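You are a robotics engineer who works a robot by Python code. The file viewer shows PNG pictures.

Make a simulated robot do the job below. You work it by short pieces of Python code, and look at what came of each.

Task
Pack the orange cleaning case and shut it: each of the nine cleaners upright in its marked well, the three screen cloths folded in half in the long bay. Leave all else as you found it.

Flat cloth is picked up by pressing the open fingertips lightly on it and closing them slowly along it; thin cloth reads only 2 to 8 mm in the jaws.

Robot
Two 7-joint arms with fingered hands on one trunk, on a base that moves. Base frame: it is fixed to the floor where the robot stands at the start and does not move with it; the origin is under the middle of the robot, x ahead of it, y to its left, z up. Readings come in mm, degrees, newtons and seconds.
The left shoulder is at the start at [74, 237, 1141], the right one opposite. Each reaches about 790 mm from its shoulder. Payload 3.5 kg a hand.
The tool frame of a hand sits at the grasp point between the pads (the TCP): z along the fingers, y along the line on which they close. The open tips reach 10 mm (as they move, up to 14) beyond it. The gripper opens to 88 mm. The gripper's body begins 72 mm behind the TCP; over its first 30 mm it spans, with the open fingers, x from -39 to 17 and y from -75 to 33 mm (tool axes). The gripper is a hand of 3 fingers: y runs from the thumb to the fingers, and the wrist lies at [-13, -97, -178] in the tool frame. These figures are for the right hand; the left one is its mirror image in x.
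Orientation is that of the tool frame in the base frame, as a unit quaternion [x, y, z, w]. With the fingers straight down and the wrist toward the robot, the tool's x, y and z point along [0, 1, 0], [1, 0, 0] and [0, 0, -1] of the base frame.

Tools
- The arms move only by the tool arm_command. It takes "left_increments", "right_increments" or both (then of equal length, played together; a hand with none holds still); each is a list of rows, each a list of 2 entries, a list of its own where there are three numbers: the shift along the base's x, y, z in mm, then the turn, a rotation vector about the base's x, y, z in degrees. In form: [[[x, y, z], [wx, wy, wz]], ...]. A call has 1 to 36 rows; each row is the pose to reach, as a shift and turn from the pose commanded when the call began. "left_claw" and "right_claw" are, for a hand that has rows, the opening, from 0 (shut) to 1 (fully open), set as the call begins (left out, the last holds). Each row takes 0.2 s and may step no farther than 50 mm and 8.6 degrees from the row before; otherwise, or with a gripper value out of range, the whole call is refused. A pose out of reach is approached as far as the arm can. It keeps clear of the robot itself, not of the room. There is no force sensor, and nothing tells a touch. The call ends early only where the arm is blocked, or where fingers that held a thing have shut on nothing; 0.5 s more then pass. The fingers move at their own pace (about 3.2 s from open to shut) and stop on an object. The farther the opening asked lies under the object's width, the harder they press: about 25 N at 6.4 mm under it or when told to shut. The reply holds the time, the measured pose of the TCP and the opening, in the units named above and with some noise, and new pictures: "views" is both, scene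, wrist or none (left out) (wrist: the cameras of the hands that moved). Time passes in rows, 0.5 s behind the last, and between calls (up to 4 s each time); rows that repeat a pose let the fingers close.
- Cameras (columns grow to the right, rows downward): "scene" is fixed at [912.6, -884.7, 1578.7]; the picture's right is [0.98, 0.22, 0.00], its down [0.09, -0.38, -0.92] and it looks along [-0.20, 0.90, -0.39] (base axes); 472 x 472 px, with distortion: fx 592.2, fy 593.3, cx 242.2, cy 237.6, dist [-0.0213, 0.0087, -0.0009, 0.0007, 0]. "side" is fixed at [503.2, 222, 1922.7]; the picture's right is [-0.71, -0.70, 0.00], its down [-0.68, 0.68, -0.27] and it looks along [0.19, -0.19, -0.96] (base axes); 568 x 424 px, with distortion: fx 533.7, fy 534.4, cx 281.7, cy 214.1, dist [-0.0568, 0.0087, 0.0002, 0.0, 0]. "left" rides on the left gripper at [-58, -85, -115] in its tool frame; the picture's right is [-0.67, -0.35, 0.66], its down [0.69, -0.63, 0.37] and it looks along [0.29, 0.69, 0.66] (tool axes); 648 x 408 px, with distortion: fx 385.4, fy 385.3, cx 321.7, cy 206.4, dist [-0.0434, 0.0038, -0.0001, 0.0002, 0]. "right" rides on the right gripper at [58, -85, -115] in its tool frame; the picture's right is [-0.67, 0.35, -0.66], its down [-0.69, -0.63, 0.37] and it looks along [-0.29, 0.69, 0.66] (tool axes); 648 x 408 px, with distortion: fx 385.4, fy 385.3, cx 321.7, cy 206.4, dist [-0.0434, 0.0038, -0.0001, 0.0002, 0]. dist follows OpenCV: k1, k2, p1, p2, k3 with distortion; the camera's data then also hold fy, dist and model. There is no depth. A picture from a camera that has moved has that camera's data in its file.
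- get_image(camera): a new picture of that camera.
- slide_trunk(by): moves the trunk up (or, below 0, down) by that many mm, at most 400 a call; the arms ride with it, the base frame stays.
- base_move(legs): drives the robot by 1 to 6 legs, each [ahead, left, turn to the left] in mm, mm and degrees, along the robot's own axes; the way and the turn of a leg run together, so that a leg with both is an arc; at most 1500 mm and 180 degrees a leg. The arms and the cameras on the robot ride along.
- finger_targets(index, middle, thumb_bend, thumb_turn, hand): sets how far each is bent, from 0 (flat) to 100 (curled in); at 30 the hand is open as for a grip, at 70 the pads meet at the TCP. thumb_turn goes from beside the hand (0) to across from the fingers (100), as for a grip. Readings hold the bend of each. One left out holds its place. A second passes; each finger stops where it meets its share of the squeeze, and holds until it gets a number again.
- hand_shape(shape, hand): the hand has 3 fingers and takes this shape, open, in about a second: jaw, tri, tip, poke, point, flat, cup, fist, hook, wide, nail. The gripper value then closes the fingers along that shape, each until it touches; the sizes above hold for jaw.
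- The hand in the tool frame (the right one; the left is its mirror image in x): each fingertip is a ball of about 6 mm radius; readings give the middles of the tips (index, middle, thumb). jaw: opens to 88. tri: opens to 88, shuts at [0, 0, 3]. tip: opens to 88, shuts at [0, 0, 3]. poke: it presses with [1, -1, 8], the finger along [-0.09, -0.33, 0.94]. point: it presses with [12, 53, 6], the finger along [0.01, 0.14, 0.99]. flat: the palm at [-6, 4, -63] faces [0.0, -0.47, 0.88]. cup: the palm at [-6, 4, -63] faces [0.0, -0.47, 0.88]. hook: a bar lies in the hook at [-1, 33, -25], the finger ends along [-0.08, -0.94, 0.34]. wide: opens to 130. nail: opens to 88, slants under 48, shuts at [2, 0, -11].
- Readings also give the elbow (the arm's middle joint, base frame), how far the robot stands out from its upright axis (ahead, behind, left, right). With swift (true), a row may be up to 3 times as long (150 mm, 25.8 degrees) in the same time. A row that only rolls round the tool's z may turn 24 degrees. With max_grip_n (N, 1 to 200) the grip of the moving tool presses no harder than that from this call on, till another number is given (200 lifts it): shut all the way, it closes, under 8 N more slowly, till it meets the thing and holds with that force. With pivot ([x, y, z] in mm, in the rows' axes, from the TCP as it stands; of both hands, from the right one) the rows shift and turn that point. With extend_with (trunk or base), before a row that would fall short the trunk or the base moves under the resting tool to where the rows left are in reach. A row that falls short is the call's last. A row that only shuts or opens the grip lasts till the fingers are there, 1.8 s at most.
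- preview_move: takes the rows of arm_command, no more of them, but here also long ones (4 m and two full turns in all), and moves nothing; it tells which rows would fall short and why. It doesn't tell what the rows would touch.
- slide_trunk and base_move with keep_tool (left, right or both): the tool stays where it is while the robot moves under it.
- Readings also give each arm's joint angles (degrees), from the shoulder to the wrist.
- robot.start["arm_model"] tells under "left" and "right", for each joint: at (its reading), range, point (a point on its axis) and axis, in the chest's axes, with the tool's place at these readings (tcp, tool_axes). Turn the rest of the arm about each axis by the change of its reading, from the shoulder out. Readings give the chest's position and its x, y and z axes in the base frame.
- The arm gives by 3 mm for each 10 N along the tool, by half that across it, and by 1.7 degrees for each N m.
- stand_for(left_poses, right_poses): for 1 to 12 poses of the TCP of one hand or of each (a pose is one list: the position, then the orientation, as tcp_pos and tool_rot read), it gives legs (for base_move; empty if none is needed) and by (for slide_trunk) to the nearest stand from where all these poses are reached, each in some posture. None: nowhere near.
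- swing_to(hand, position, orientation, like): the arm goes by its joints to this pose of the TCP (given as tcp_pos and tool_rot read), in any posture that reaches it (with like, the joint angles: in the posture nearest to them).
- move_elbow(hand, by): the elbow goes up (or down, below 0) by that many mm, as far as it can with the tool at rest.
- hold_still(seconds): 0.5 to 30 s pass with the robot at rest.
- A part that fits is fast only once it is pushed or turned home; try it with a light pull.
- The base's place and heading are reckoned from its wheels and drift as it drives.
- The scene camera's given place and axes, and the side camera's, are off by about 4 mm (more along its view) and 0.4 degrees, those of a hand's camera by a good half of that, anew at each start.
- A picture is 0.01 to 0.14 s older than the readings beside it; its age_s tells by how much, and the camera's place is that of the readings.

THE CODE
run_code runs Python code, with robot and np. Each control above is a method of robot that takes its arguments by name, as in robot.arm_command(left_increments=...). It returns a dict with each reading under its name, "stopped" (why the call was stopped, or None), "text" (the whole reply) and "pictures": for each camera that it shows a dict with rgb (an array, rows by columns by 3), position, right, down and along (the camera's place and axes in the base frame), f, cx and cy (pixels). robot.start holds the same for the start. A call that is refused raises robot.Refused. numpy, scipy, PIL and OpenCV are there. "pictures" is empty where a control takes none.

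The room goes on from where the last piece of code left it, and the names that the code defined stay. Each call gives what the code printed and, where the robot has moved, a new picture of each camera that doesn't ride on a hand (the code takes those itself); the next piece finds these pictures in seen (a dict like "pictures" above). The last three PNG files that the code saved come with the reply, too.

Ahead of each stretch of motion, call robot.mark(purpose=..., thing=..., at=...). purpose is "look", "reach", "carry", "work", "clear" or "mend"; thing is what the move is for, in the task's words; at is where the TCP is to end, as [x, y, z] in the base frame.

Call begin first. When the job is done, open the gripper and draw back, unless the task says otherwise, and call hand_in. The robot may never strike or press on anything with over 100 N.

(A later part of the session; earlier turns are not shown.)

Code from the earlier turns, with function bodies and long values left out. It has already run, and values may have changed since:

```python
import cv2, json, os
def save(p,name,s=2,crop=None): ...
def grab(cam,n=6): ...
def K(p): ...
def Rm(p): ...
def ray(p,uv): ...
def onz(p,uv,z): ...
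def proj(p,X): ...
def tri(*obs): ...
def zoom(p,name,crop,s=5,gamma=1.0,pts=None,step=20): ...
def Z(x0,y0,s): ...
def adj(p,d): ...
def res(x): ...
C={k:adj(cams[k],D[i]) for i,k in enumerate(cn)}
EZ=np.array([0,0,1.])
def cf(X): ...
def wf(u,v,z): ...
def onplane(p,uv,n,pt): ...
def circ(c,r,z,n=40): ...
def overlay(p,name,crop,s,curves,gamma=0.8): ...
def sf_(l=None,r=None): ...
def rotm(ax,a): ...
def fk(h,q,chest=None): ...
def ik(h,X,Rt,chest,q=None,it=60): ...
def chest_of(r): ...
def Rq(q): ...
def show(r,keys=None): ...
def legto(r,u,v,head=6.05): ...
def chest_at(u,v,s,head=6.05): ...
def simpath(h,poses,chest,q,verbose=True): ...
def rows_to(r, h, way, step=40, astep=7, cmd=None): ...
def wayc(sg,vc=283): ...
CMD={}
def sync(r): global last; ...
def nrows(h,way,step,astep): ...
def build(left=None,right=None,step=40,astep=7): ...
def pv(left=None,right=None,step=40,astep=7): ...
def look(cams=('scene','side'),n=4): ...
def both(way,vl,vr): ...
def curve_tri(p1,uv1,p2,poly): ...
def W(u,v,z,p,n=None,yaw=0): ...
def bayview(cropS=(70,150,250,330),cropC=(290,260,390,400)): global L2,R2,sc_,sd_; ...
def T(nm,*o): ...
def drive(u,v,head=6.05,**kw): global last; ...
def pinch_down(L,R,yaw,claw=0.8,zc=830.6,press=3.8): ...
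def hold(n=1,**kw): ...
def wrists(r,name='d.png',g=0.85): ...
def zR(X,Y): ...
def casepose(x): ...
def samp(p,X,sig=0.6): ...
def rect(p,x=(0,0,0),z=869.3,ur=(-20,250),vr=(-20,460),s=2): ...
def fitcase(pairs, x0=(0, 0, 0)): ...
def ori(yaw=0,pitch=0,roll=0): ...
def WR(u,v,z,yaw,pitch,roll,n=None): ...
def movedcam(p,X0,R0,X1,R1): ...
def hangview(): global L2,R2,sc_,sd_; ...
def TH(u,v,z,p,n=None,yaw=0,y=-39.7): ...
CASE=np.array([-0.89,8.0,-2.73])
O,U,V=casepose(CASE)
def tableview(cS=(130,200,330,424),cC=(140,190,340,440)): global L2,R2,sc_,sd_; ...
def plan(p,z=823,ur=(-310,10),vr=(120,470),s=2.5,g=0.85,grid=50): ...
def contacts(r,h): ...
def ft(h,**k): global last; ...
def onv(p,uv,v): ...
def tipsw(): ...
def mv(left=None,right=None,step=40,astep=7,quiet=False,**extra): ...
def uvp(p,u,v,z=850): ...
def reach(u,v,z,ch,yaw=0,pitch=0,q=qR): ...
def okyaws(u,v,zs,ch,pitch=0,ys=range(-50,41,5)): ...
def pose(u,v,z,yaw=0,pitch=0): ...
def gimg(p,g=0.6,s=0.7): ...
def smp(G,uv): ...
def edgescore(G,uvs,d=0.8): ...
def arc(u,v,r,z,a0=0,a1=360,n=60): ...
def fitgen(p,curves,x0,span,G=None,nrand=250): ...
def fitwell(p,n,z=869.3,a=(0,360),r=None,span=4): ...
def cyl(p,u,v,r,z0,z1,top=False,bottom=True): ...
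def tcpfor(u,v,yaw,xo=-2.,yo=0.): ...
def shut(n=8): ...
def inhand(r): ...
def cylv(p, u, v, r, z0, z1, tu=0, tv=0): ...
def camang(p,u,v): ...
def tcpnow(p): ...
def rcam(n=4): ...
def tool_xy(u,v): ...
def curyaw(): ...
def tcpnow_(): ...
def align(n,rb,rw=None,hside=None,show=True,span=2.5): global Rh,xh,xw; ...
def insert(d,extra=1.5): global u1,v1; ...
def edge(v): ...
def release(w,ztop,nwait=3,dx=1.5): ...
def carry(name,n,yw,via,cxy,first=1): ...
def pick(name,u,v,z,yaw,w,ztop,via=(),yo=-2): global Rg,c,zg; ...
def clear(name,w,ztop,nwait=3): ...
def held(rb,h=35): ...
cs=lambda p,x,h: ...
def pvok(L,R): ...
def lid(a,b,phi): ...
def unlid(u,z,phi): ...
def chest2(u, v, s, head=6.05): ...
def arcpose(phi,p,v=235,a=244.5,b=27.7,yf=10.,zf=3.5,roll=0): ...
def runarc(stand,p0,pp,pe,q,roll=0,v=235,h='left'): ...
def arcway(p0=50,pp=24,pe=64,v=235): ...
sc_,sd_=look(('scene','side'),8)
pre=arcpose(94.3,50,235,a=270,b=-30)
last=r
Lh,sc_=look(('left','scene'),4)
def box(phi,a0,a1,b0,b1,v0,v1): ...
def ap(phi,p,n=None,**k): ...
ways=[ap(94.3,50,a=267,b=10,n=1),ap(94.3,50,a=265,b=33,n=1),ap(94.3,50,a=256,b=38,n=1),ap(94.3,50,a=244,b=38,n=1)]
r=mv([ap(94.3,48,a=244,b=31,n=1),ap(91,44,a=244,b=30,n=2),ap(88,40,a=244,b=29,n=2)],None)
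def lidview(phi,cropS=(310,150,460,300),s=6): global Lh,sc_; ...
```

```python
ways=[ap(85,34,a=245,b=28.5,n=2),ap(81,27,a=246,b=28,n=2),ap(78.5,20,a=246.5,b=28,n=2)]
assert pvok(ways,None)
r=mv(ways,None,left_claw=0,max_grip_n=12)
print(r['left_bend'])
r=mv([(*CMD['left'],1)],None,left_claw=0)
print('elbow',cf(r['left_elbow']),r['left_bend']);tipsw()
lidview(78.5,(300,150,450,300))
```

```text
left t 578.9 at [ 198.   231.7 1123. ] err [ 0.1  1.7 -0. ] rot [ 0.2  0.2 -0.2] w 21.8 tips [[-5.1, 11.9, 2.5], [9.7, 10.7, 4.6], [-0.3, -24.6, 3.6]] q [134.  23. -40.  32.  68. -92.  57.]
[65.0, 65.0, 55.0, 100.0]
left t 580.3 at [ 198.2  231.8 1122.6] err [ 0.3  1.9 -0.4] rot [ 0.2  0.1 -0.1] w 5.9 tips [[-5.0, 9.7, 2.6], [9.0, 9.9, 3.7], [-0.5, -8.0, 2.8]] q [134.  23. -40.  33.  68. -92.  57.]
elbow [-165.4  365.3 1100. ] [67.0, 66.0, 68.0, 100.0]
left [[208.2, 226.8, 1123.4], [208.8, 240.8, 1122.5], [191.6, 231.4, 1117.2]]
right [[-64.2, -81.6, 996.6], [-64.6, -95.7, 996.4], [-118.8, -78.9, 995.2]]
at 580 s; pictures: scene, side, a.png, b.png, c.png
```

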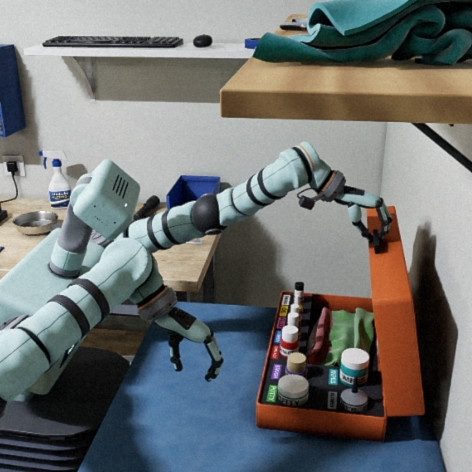

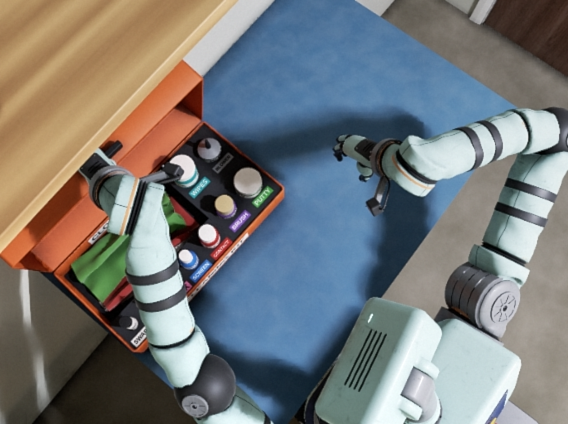

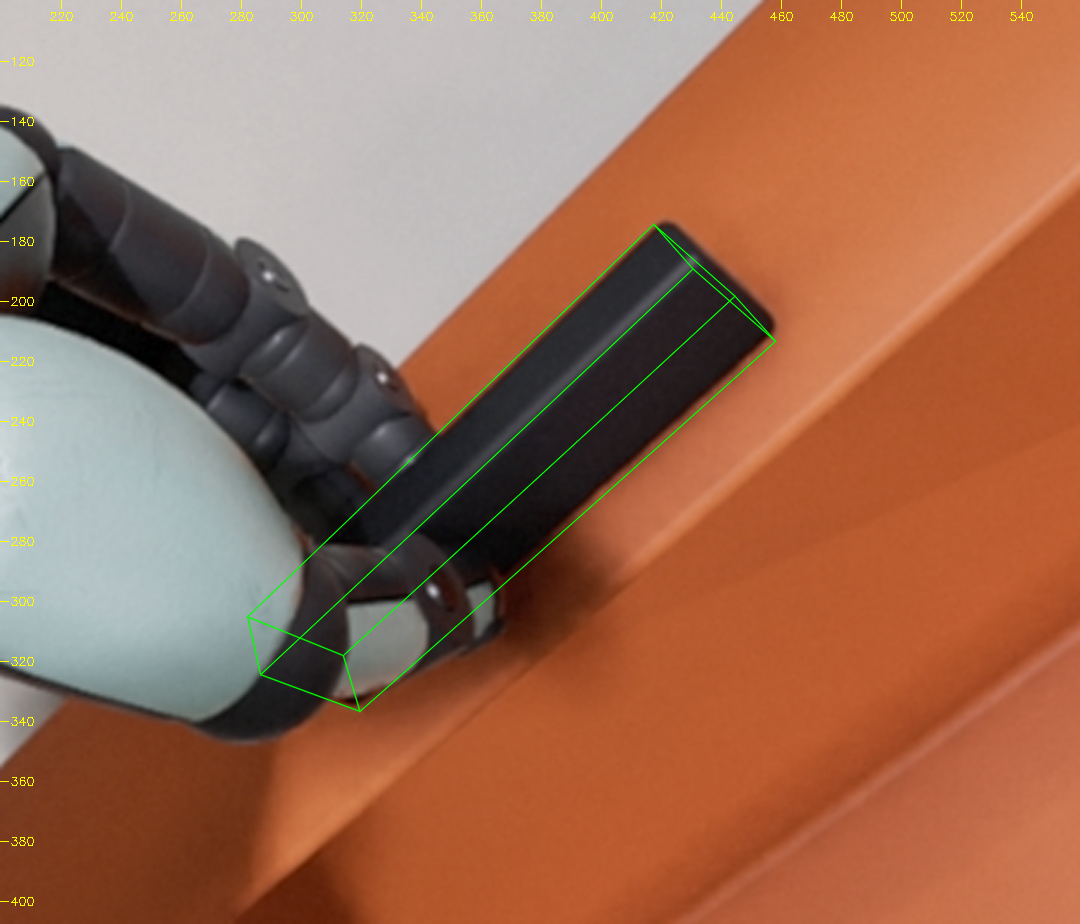

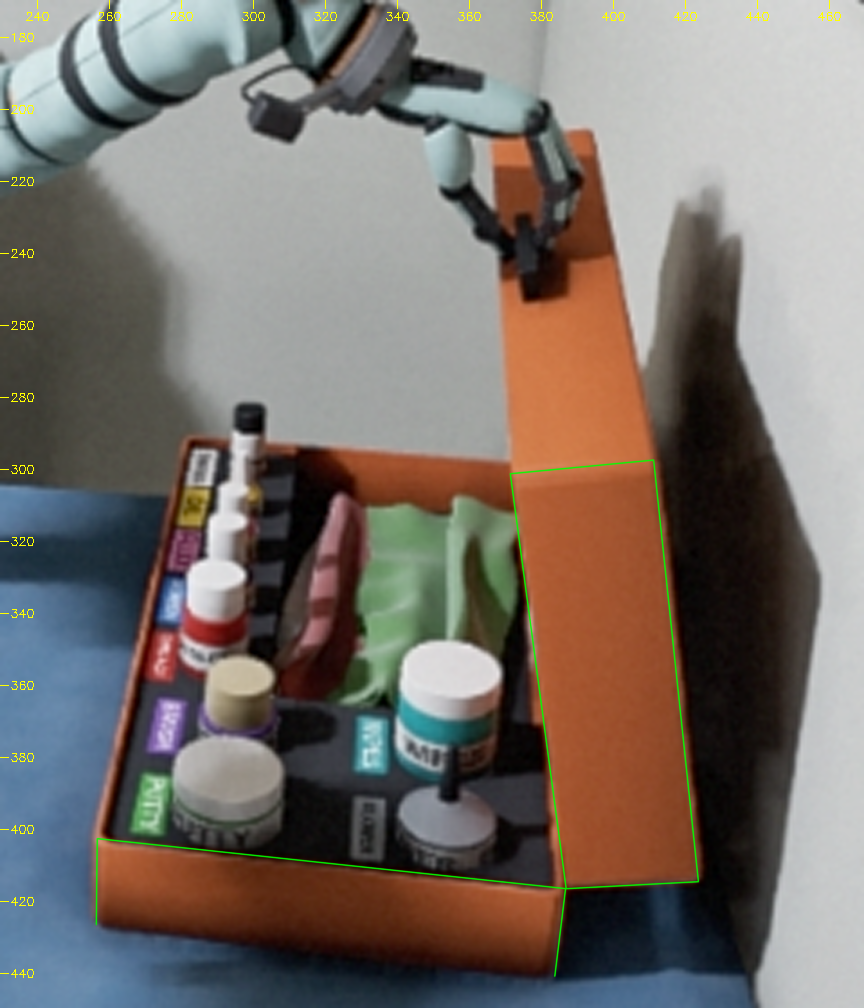

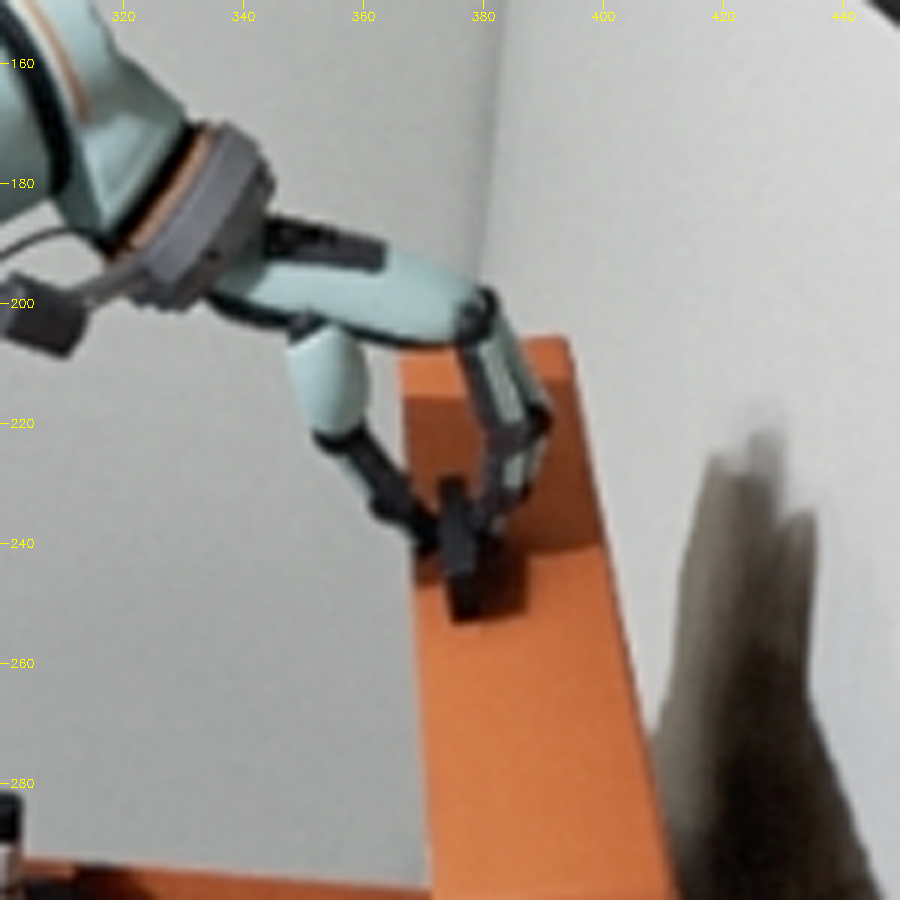

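```python
def ap2(phi,p=None,n=None,a=245.0,b=16.6):
    if p is None: p=np.interp(phi,[0,20,50,78.3],[66,55,38,20])
    return ap(phi,p,n,a=a,b=b,yf=0.9,zf=3.0)
print(cf(ap2(78.3)[0]),cf(CMD['left'][0]))
chn=(np.array(last['chest position']),np.array(last['chest axes']).T)
q=simpath('left',[ap2(f) for f in(70,60,50,40,30,20,10,0)],chn,np.array(last['left_joint angles']))
print([cf(p_).tolist() for p_ in fk('left',q,chn)[2][3:]])
print(pvok([ap2(f) for f in(70,60,50,40,30,20,10,0,-2)],None))
```

```text
[ 198.   230.  1122.8] [ 197.7  230.  1123. ]
left [ 163.   230.  1115.2] err 0.1 [ 124.   31.  -40.   62.   68. -103.   74.] elbow [-145.  418. 1058.]
left [ 122.8  230.  1099.6] err 0.0 [ 116.   37.  -40.   84.   67. -111.   87.] elbow [-142.  455. 1028.]
left [  86.   230.  1077.2] err 0.0 [ 111.   40.  -41.  101.   65. -117.   97.] elbow [-143.  480. 1002.]
left [  53.6  230.  1048.7] err 0.0 [ 105.   42.  -43.  114.   60. -122.  106.] elbow [-146.  496.  976.]
left [  26.6  230.  1015.1] err 0.0 [  99.   42.  -46.  125.   53. -127.  113.] elbow [-150.  507.  946.]
left [  5.8 230.  977.4] err 0.0 [  93.   43.  -53.  132.   41. -129.  118.] elbow [-157.  514.  915.]
left [ -8.1 230.  936.6] err 0.0 [  89.   43.  -62.  135.   27. -129.  123.] elbow [-166.  522.  888.]
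left [-14.8 230.  894. ] err 0.0 [  85.   43.  -73.  133.   12. -128.  129.] elbow [-175.  527.  868.]
[[-174.9, 526.8, 867.6], [-170.4, 431.1, 864.3], [-216.6, 242.7, 877.9], [-163.0, 242.7, 890.2]]
True
at 580 s; pictures: scene, side
```

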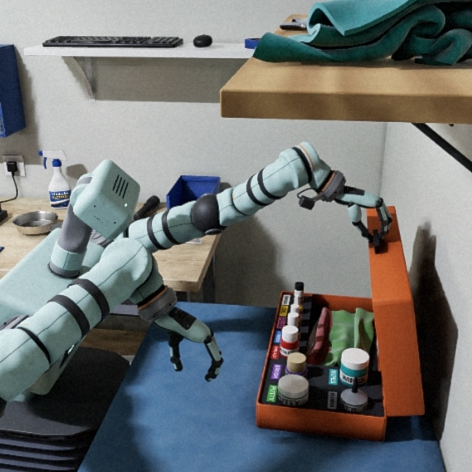

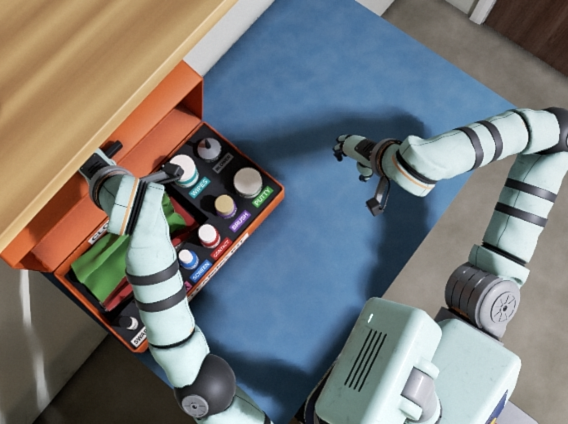

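```python
def ap2(phi,p=None,n=None,a=245.2,b=16.6):
    if p is None: p=np.interp(phi,[0,15,30,50,78.3],[61,54,47,36,20])
    return ap(phi,p,n,a=a,b=b,yf=0.9,zf=3.0)
r=mv([ap2(f,n=1) for f in(76,72,67,62,57,52,47,42,37,33,30)],None)
print('elbow',cf(r['left_elbow']),r['left_bend']);tipsw()
lidview(30,(220,220,400,400),5)
q=simpath('left',[ap2(f) for f in(20,10,0)],chn,np.array(last['left_joint angles']))
print([cf(p_).tolist() for p_ in fk('left',q,chn)[2][3:]])
```

```text
left t 582.9 at [  25.9  231.6 1014. ] err [-0.7  1.6 -1.4] rot [ 0.3 -0.1 -0.2] w 5.5 tips [[-5.7, 7.6, 2.6], [10.0, 8.3, 2.9], [0.1, -9.6, 3.8]] q [ 101.   44.  -47.  124.   58. -128.  115.]
elbow [-152.9  510.9  958. ] [70.0, 69.0, 70.0, 100.0]
left [[32.9, 225.9, 1017.8], [33.7, 241.6, 1018.2], [22.1, 231.8, 1004.4]]
right [[-64.1, -81.8, 996.5], [-64.5, -95.9, 996.3], [-118.7, -79.1, 995.1]]
left [  5.7 230.  977.6] err 0.0 [  96.   43.  -52.  131.   48. -131.  120.] elbow [-155.  514.  927.]
left [ -8.3 230.  936.8] err 0.0 [  91.   43.  -61.  135.   35. -132.  125.] elbow [-163.  521.  899.]
left [-15.  230.  894.3] err 0.0 [  87.   43.  -71.  134.   21. -131.  130.] elbow [-171.  526.  878.]
[[-171.1, 525.7, 877.5], [-167.8, 429.8, 877.8], [-217.4, 242.7, 895.9], [-162.9, 242.6, 903.5]]
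at 583 s; pictures: scene, side, a.png, b.png, c.png
```

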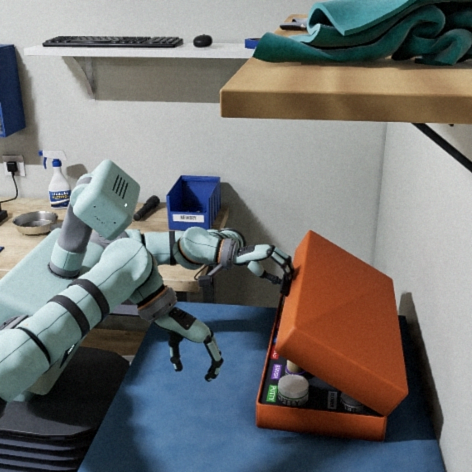

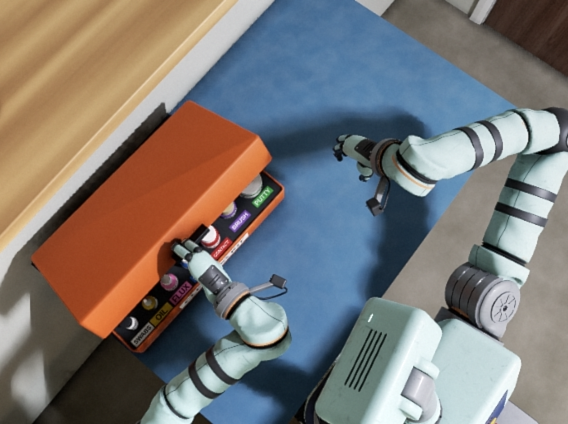

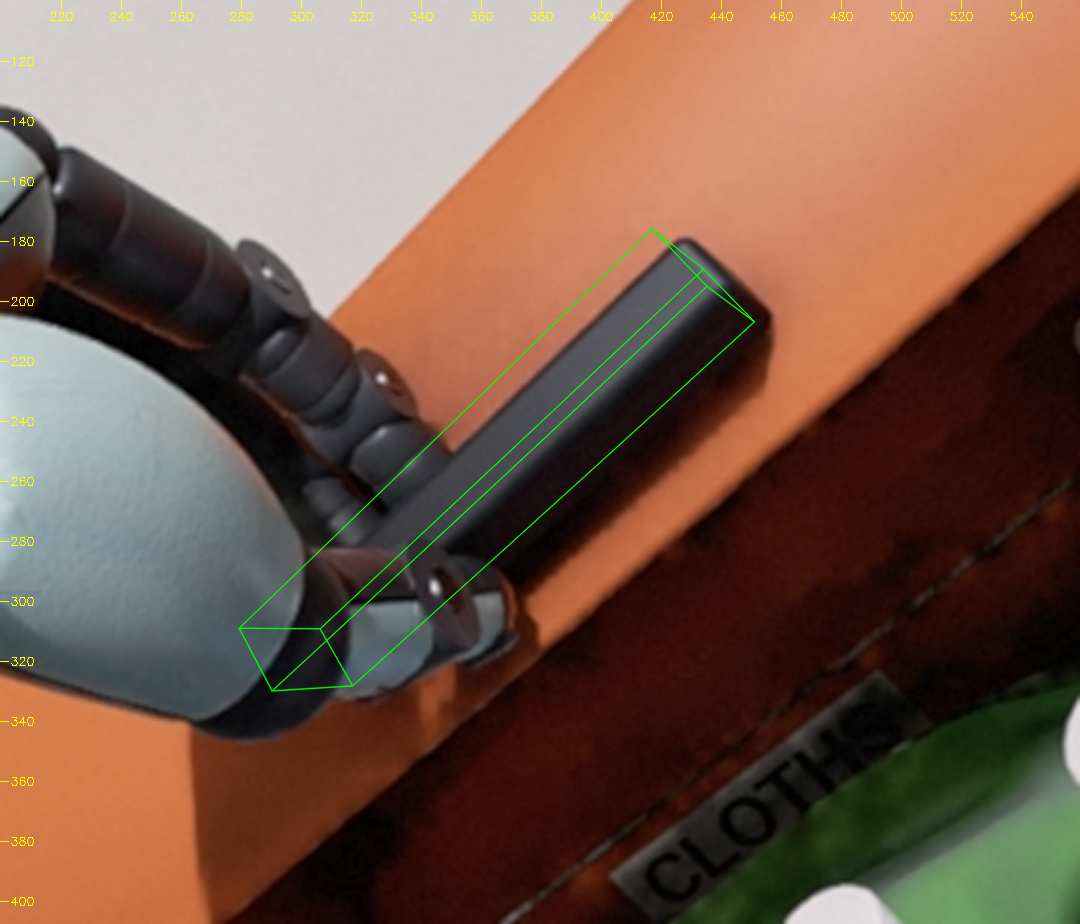

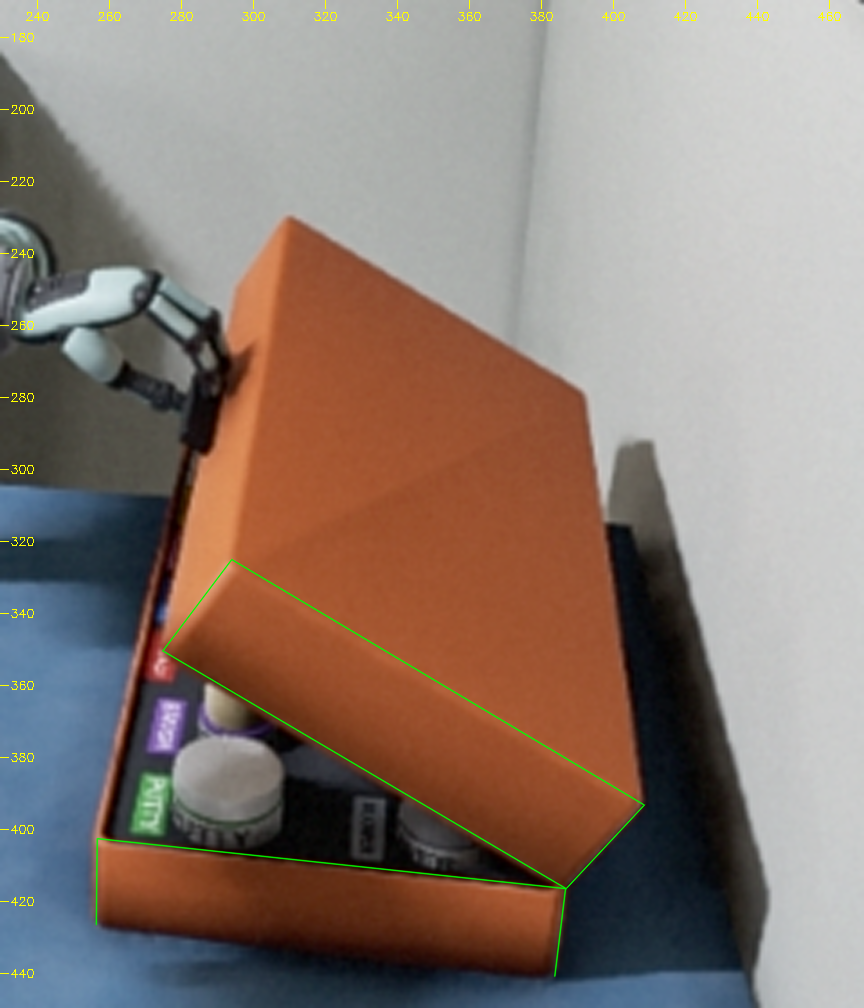

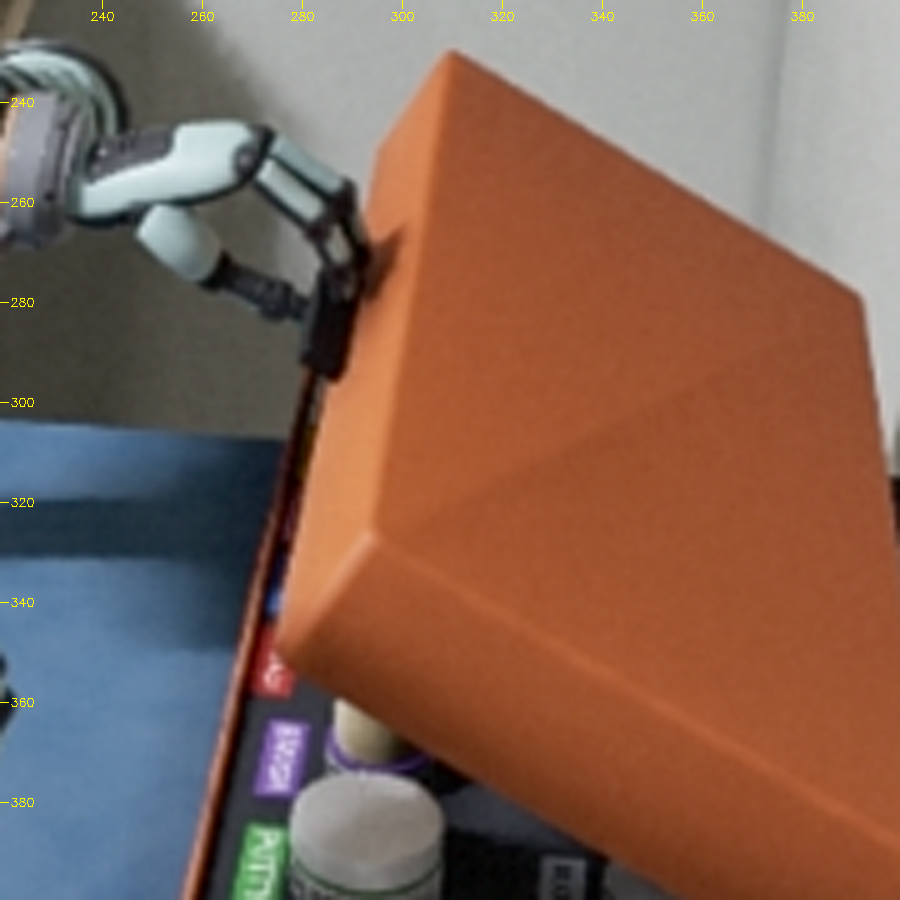

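```python
r=robot.move_elbow(hand='left',by=45);last=r
print(r['stopped'],'elbow',cf(r['left_elbow']),r['left_joint angles'],cf(r['left_tcp_pos']),r['left_gripper_width'])
def ap2(phi,p=None,n=None,a=245.4,b=16.6):
    if p is None: p=np.interp(phi,[0,15,30,50,78.3],[64,55.5,47,36,20])
    return ap(phi,p,n,a=a,b=b,yf=0.9,zf=3.0)
q=simpath('left',[ap2(f) for f in(20,10,0)],chn,np.array(last['left_joint angles']))
pts=[cf(p_) for p_ in fk('left',q,chn)[2][3:]];print(pts)
if pts[1][2]>890 and pvok([ap2(f) for f in(20,10,0,-2)],None):
    r=mv([ap2(f,n=1) for f in(27,23,19,15,11,8,5,3)],None)
    print('elbow',cf(r['left_elbow']),r['left_bend']);tipsw()
    lidview(3,(200,270,400,450),4.5)
```

```text
None elbow [-160.1  525.3 1000. ] [108.8, 49.2, -56.1, 124.8, 61.1, -123.7, 121.6] [  25.7  231.6 1013.4] 5.5
left [  5.4 230.  977.6] err 0.0 [ 103.   48.  -61.  132.   51. -130.  129.] elbow [-156.  525.  968.]
left [ -8.5 230.  936.8] err 0.0 [  98.   46.  -69.  135.   38. -134.  135.] elbow [-158.  525.  934.]
left [-15.2 230.  894.1] err 0.0 [  93.   45.  -79.  134.   24. -136.  140.] elbow [-163.  524.  905.]
[array([-162.9,  524.1,  905.4]), array([-162.2,  428.9,  893.5]), array([-217.4,  242.7,  885.1]), array([-163.4,  242.6,  895.5])]
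left t 585.8 at [-14.9 231.8 905.6] err [-1.   1.7 -1.4] rot [ 0.4 -0.8 -0.2] w 5.9 tips [[-4.8, 8.9, 1.7], [9.4, 9.9, 2.4], [0.1, -9.6, 3.8]] q [  94.   45.  -76.  135.   27. -136.  138.]
elbow [-165.   527.6  911. ] [69.0, 66.0, 70.0, 100.0]
left [[-9.3, 226.9, 912.7], [-8.2, 241.1, 913.4], [-15.8, 232.0, 895.3]]
right [[-64.1, -81.9, 996.5], [-64.5, -96.0, 996.2], [-118.7, -79.2, 995.1]]
at 586 s; pictures: scene, side, a.png, b.png, c.png
```

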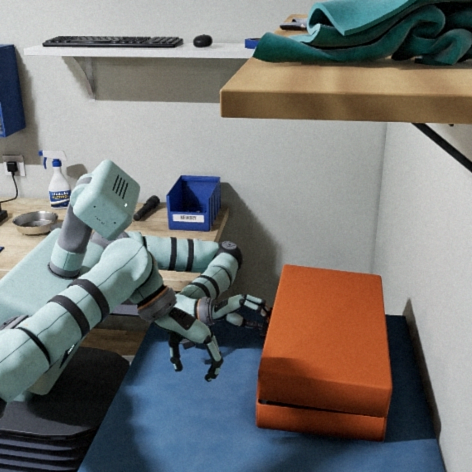

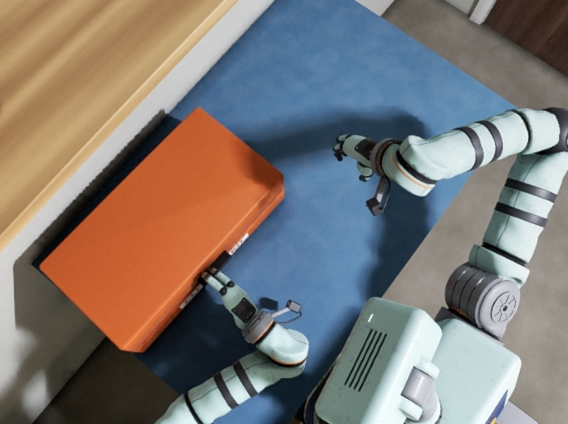

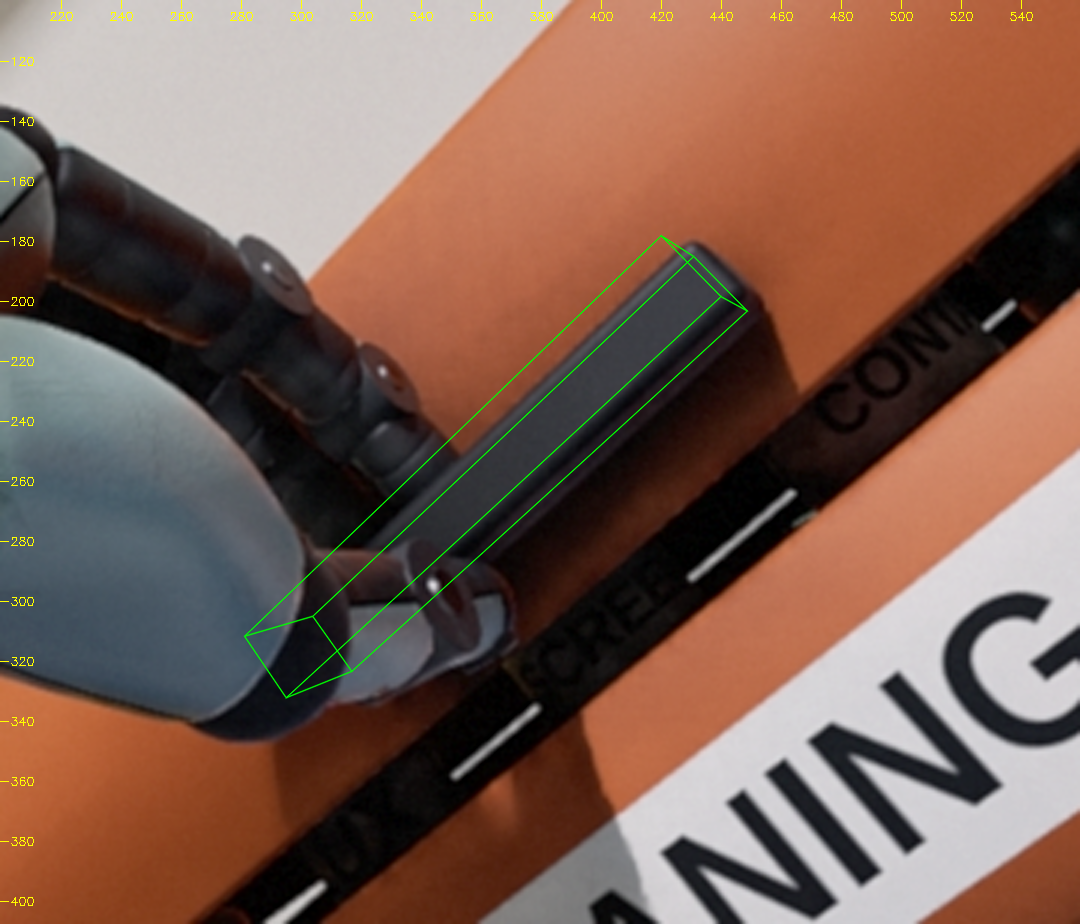

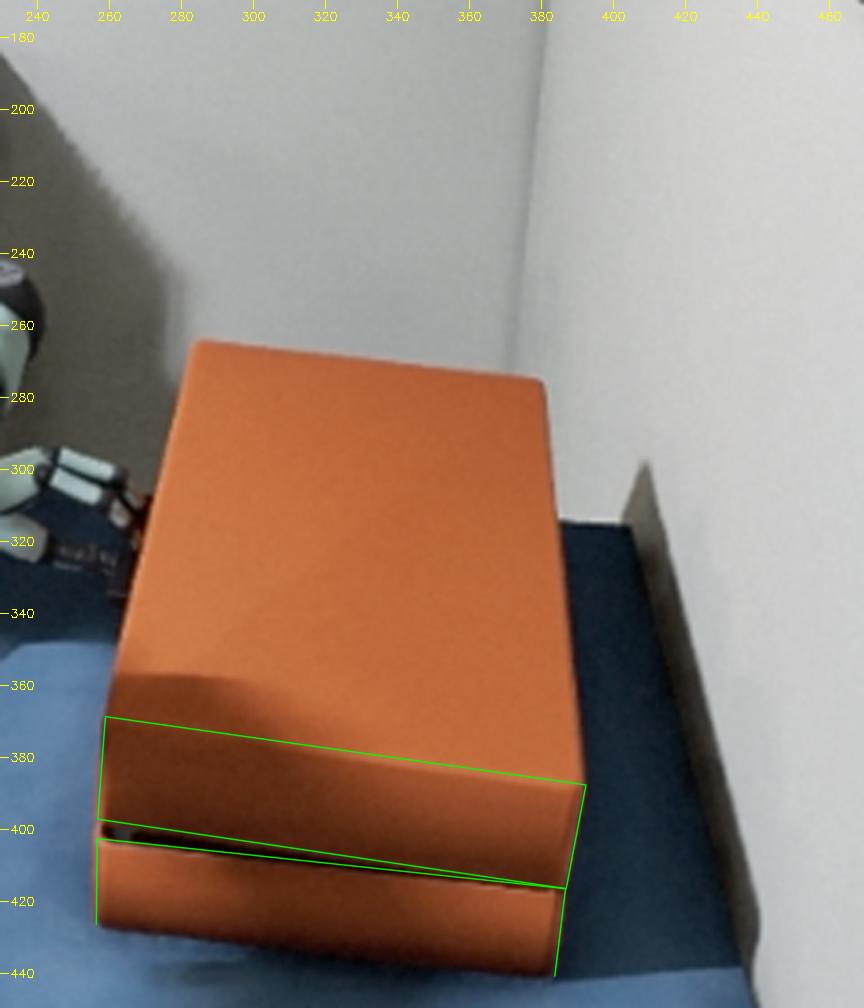

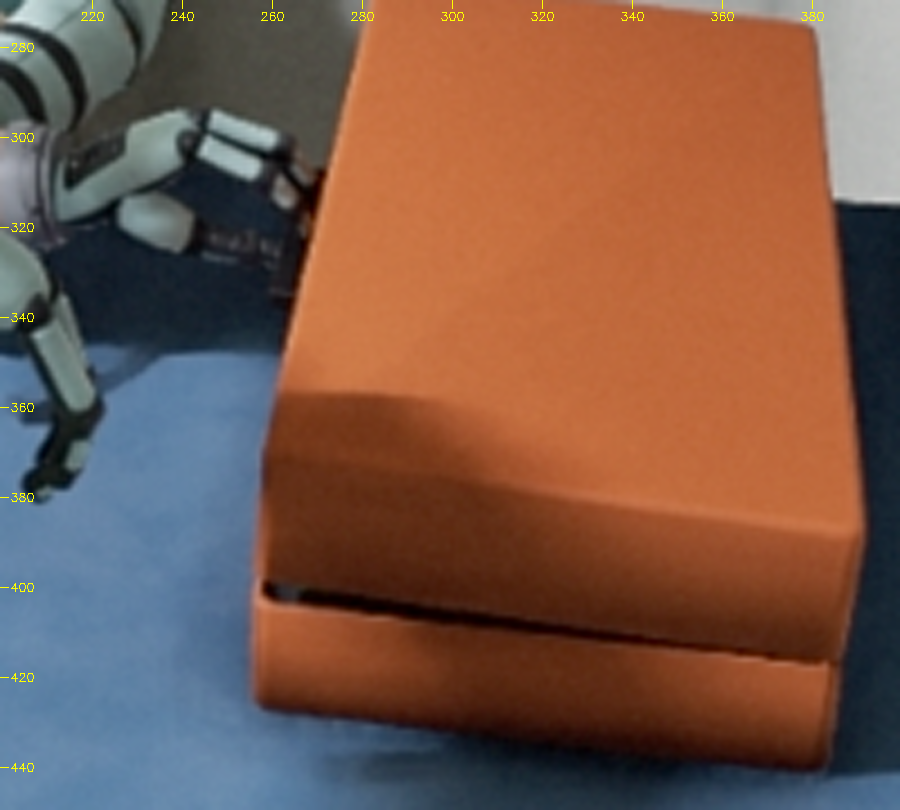

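```python
r=mv([ap2(1.5,n=1),ap2(0.3,n=1),ap2(-0.5,n=1)],None)
print('elbow',cf(r['left_elbow']),r['left_bend']);tipsw()
Lh,sc_=look(('left','scene'),5)
zoom(Lh,'a.png',(260,130,600,408),3.2,0.8);zoom(sc_,'b.png',(245,360,400,450),7,0.8)
```

```text
left t 586.8 at [-17.4 231.5 893.1] err [-2.2  1.4  1.1] rot [ 0.1 -0.8  0.2] w 6.2 tips [[-5.2, 9.7, 2.5], [10.4, 11.4, 4.1], [-0.4, -9.3, 2.9]] q [  92.   44.  -79.  134.   22. -136.  139.]
elbow [-166.1  526.6  900. ] [67.0, 64.0, 69.0, 100.0]
left [[-11.0, 226.3, 900.8], [-8.9, 241.9, 901.7], [-18.7, 231.1, 883.4]]
right [[-65.0, -81.9, 996.7], [-65.3, -96.0, 996.4], [-119.5, -79.3, 995.3]]
at 587 s; pictures: scene, side, a.png, b.png
```

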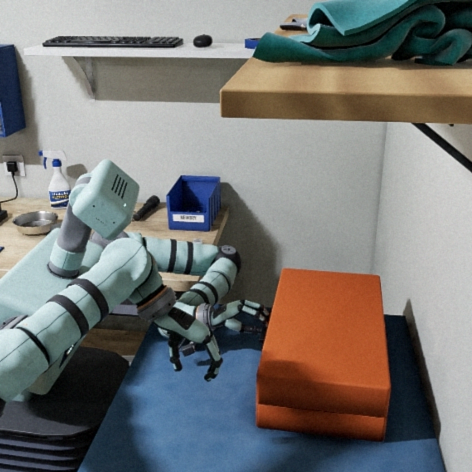

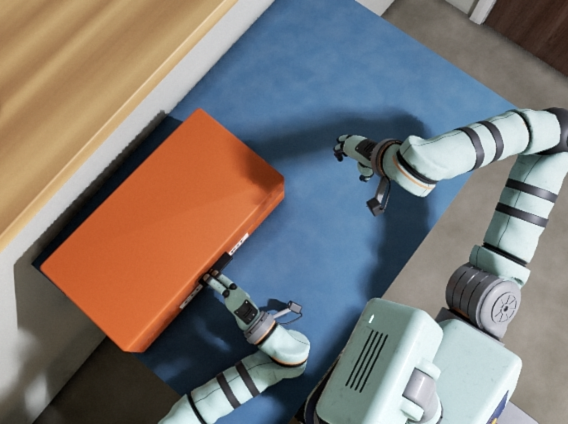

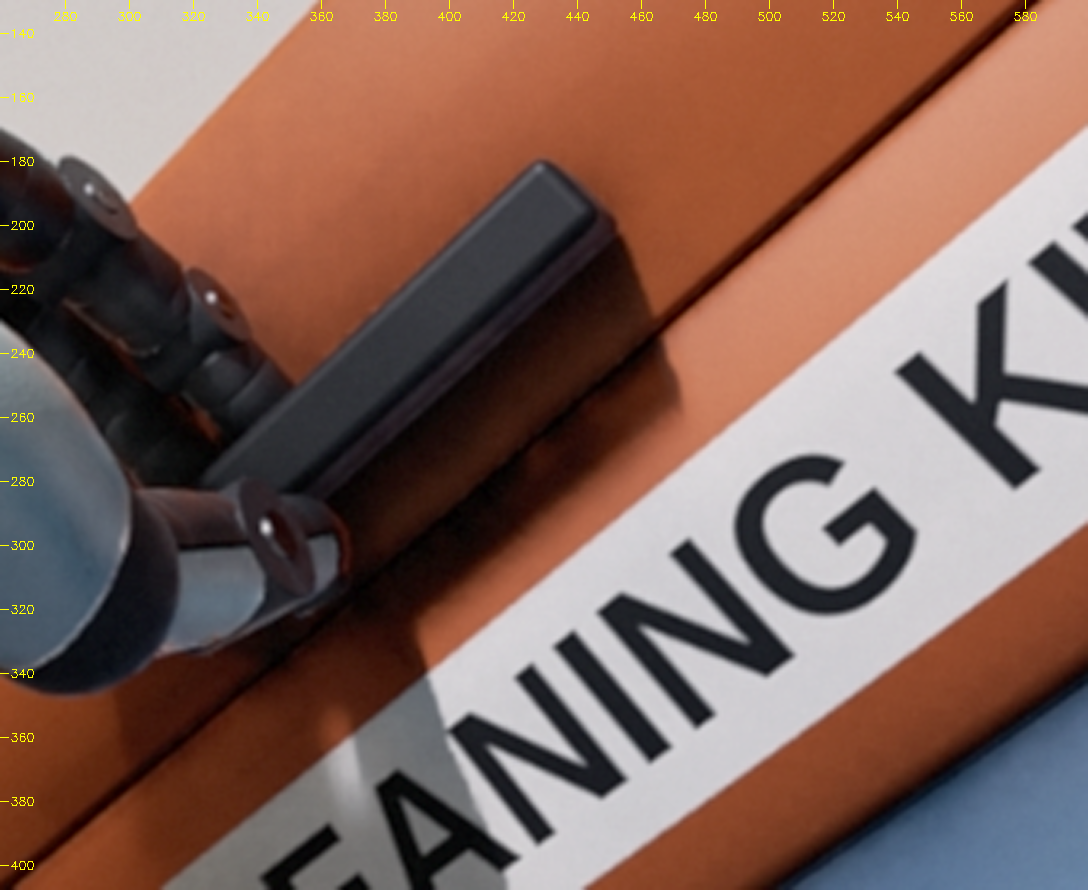

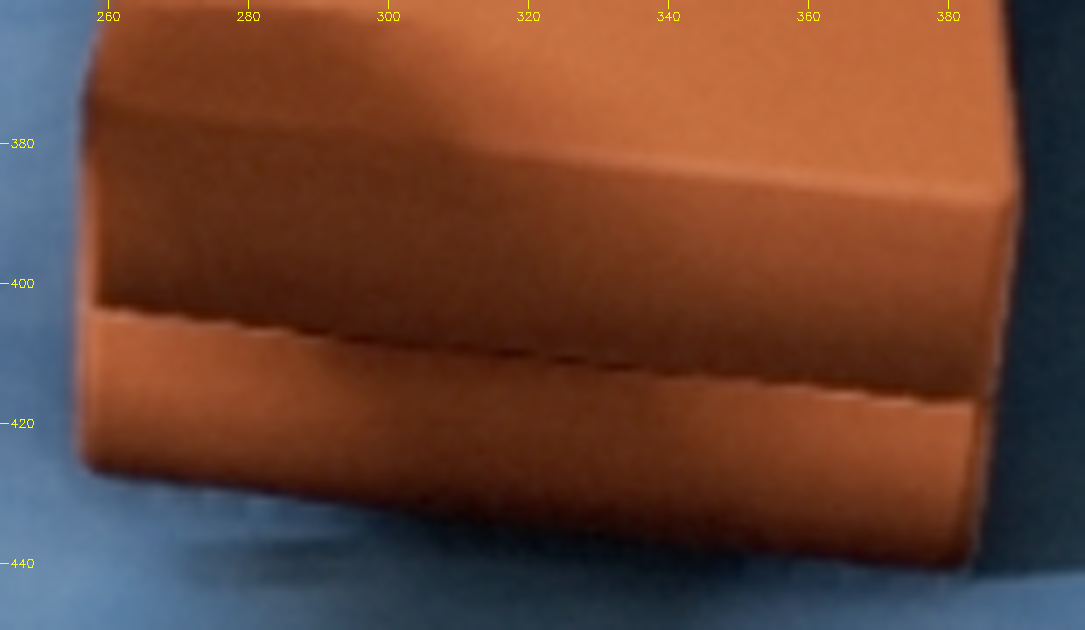

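```python
def face(p,vr,zr,u=0.,s=8):
    zz,vv=np.meshgrid(np.arange(zr[1],zr[0],-1/s),np.arange(vr[1],vr[0],-1/s),indexing='ij')
    X=O+u*U+vv.reshape(-1,1)*V+zz.reshape(-1,1)*EZ;uv=proj(p,X)
    return cv2.remap(p['rgb'],uv[:,0].reshape(zz.shape).astype(np.float32),uv[:,1].reshape(zz.shape).astype(np.float32),cv2.INTER_CUBIC),zz[:,0]
Lh,Rr=look(('left','right'),8);Lshut=Lh
im,zs=face(Lh,(110,260),(855,905));save(im,'a.png',1)
im2,zs=face(Lh,(140,170),(870,884));pr=im2[...,0].mean(1);print([(round(z,1),int(x)) for z,x in zip(zs[::4],pr[::4])])
zoom(Rr,'b.png',(0,0,400,300),2.8,0.7)
```

```text
[(np.float64(884.0), 148), (np.float64(883.5), 148), (np.float64(883.0), 147), (np.float64(882.5), 147), (np.float64(882.0), 147), (np.float64(881.5), 147), (np.float64(881.0), 147), (np.float64(880.5), 147), (np.float64(880.0), 147), (np.float64(879.5), 146), (np.float64(879.0), 146), (np.float64(878.5), 144), (np.float64(878.0), 140), (np.float64(877.5), 118), (np.float64(877.0), 72), (np.float64(876.5), 48), (np.float64(876.0), 32), (np.float64(875.5), 100), (np.float64(875.0), 173), (np.float64(874.5), 194), (np.float64(874.0), 201), (np.float64(873.5), 204), (np.float64(873.0), 205), (np.float64(872.5), 206), (np.float64(872.0), 206), (np.float64(871.5), 205), (np.float64(871.0), 205), (np.float64(870.5), 204)]
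at 587 s; pictures: a.png, b.png
```

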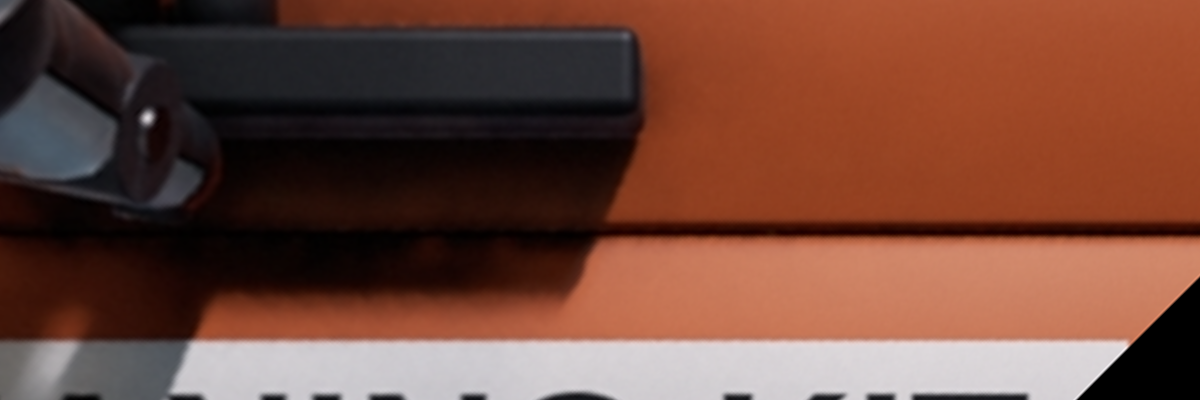

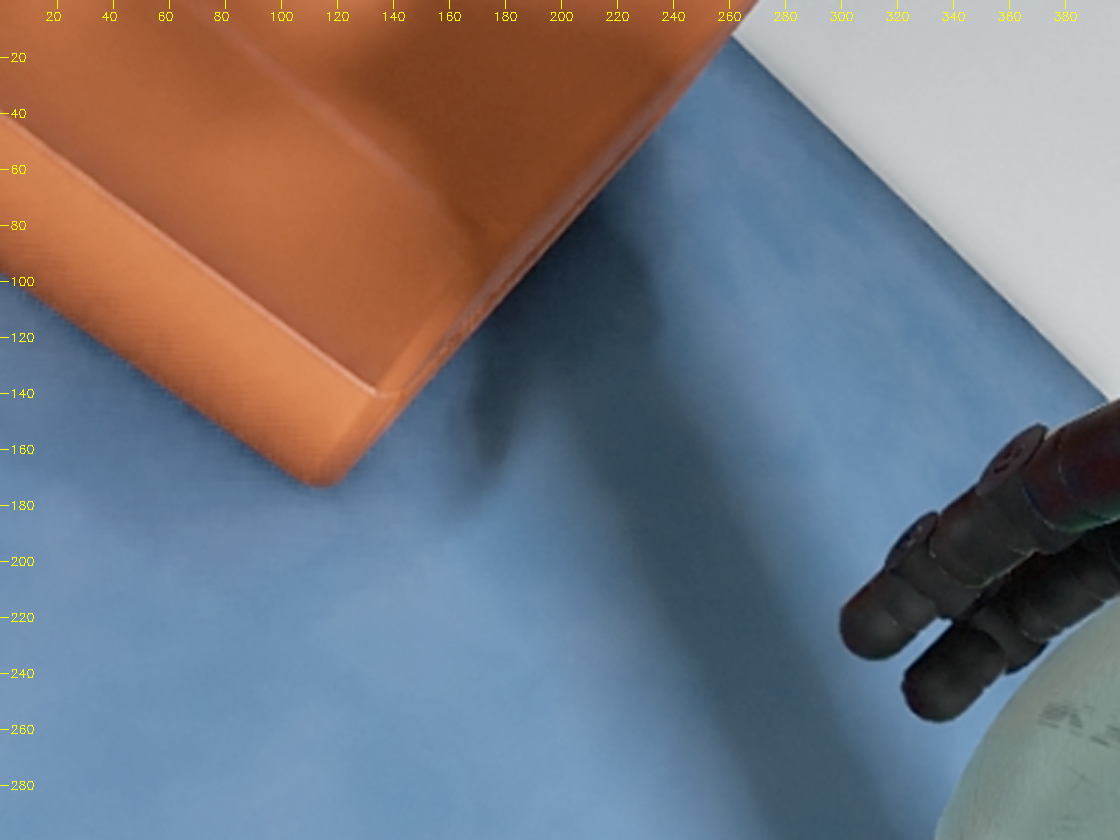

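```python
r=mv([ap2(-1.0,n=1),ap2(-1.6,n=2)],None,left_claw=0,max_grip_n=35)
print('elbow',cf(r['left_elbow']),r['left_bend']);tipsw()
Lh,sc_=look(('left','scene'),6)
im,zs=face(Lh,(110,260),(855,905));save(im,'a.png',1)
im2,zs=face(Lh,(140,170),(870,884));pr=im2[...,0].mean(1);print([(float(round(z,1)),int(x)) for z,x in zip(zs[::4],pr[::4])])
```

```text
left t 587.6 at [-17.6 232.  892. ] err [-2.1  1.9  4.8] rot [ 0.1 -1.4  0.3] w 6.6 tips [[-1.5, 9.4, 3.3], [5.9, 12.9, 3.7], [-0.3, -7.3, 2.2]] q [  92.   44.  -79.  134.   21. -136.  139.]
elbow [-167.1  525.7  897. ] [67.0, 63.0, 69.0, 100.0]
left [[-10.6, 230.6, 899.2], [-8.9, 238.0, 902.2], [-18.6, 231.7, 884.4]]
right [[-64.9, -81.7, 996.6], [-65.3, -95.8, 996.4], [-119.5, -79.1, 995.2]]
[(884.0, 144), (883.5, 144), (883.0, 144), (882.5, 144), (882.0, 144), (881.5, 144), (881.0, 144), (880.5, 144), (880.0, 144), (879.5, 143), (879.0, 143), (878.5, 141), (878.0, 136), (877.5, 111), (877.0, 68), (876.5, 47), (876.0, 34), (875.5, 105), (875.0, 173), (874.5, 191), (874.0, 197), (873.5, 199), (873.0, 201), (872.5, 201), (872.0, 200), (871.5, 200), (871.0, 200), (870.5, 200)]
at 588 s; pictures: scene, side, a.png
```

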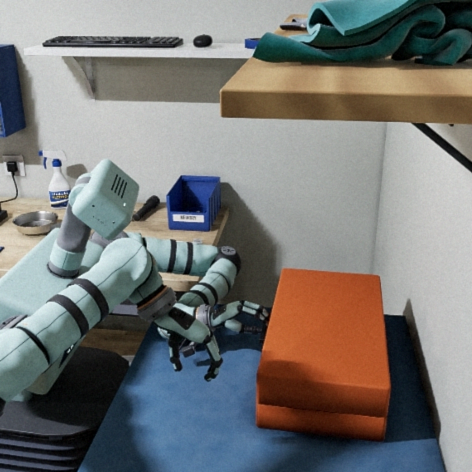

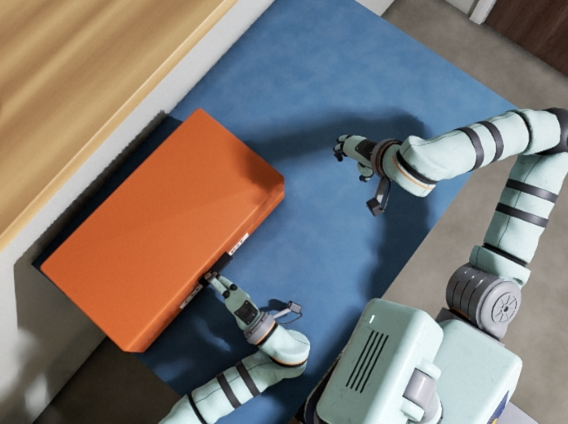

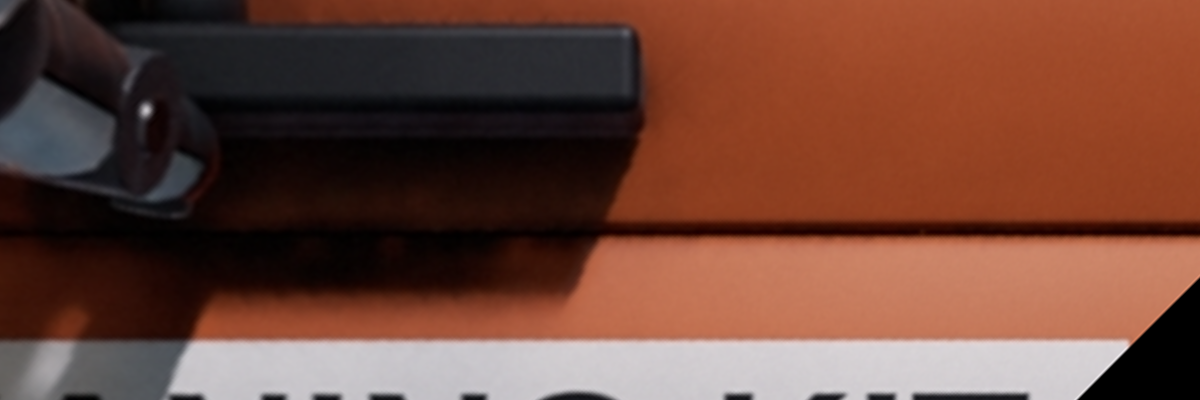

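```python
X0,R0_=ap2(0)
end=W(-85,310,985,38)
w1=[(X0-U*2,R0_,1),(X0-U*4,R0_,1),(X0-U*8,R0_,1),(X0-U*22+EZ*1,R0_,1),(X0-U*42+V*6+EZ*4,R0_,1)]
w2=[W(-72,270,940,52),end]
assert pvok(w1+w2,None)
robot.mark(purpose="clear",thing="lid of the cleaning case",at=[float(x) for x in end[0]])
r=mv(w1,None,left_claw=0.4,max_grip_n=12)
r=mv(w2,[(*CMD['right'],1)],left_claw=1.0,right_claw=1.0)
print('elbow',cf(r['left_elbow']));tipsw()
Lh,sc_,sd_=look(('left','scene','side'),6)
zoom(Lh,'a.png',(0,0,648,408),1.7,0.8);zoom(sc_,'b.png',(230,250,420,450),5,0.8)
im=np.concatenate([C['side']['rgb'],sd_['rgb']],1);save(im,'c.png',1.2)
```

```text
left hand would fall short: row 6, 7 (row 6: joint 4 at its end (1 is at the shoulder); short by 43.0 mm and 9.0 degrees; another posture of the arm reaches the last pose; with extend_with the robot looks for a place from which the rows are in reach)
left fingertips at the last pose, as now bent (base frame): [[650.0, 280.0, 988.0], [653.0, 288.0, 989.0], [636.0, 281.0, 978.0]]
Traceback (most recent call last):
  File "code278", line 5, in <module>
    assert pvok(w1+w2,None)
           ~~~~^^^^^^^^^^^^
AssertionError
at 588 s; pictures: scene, side
```

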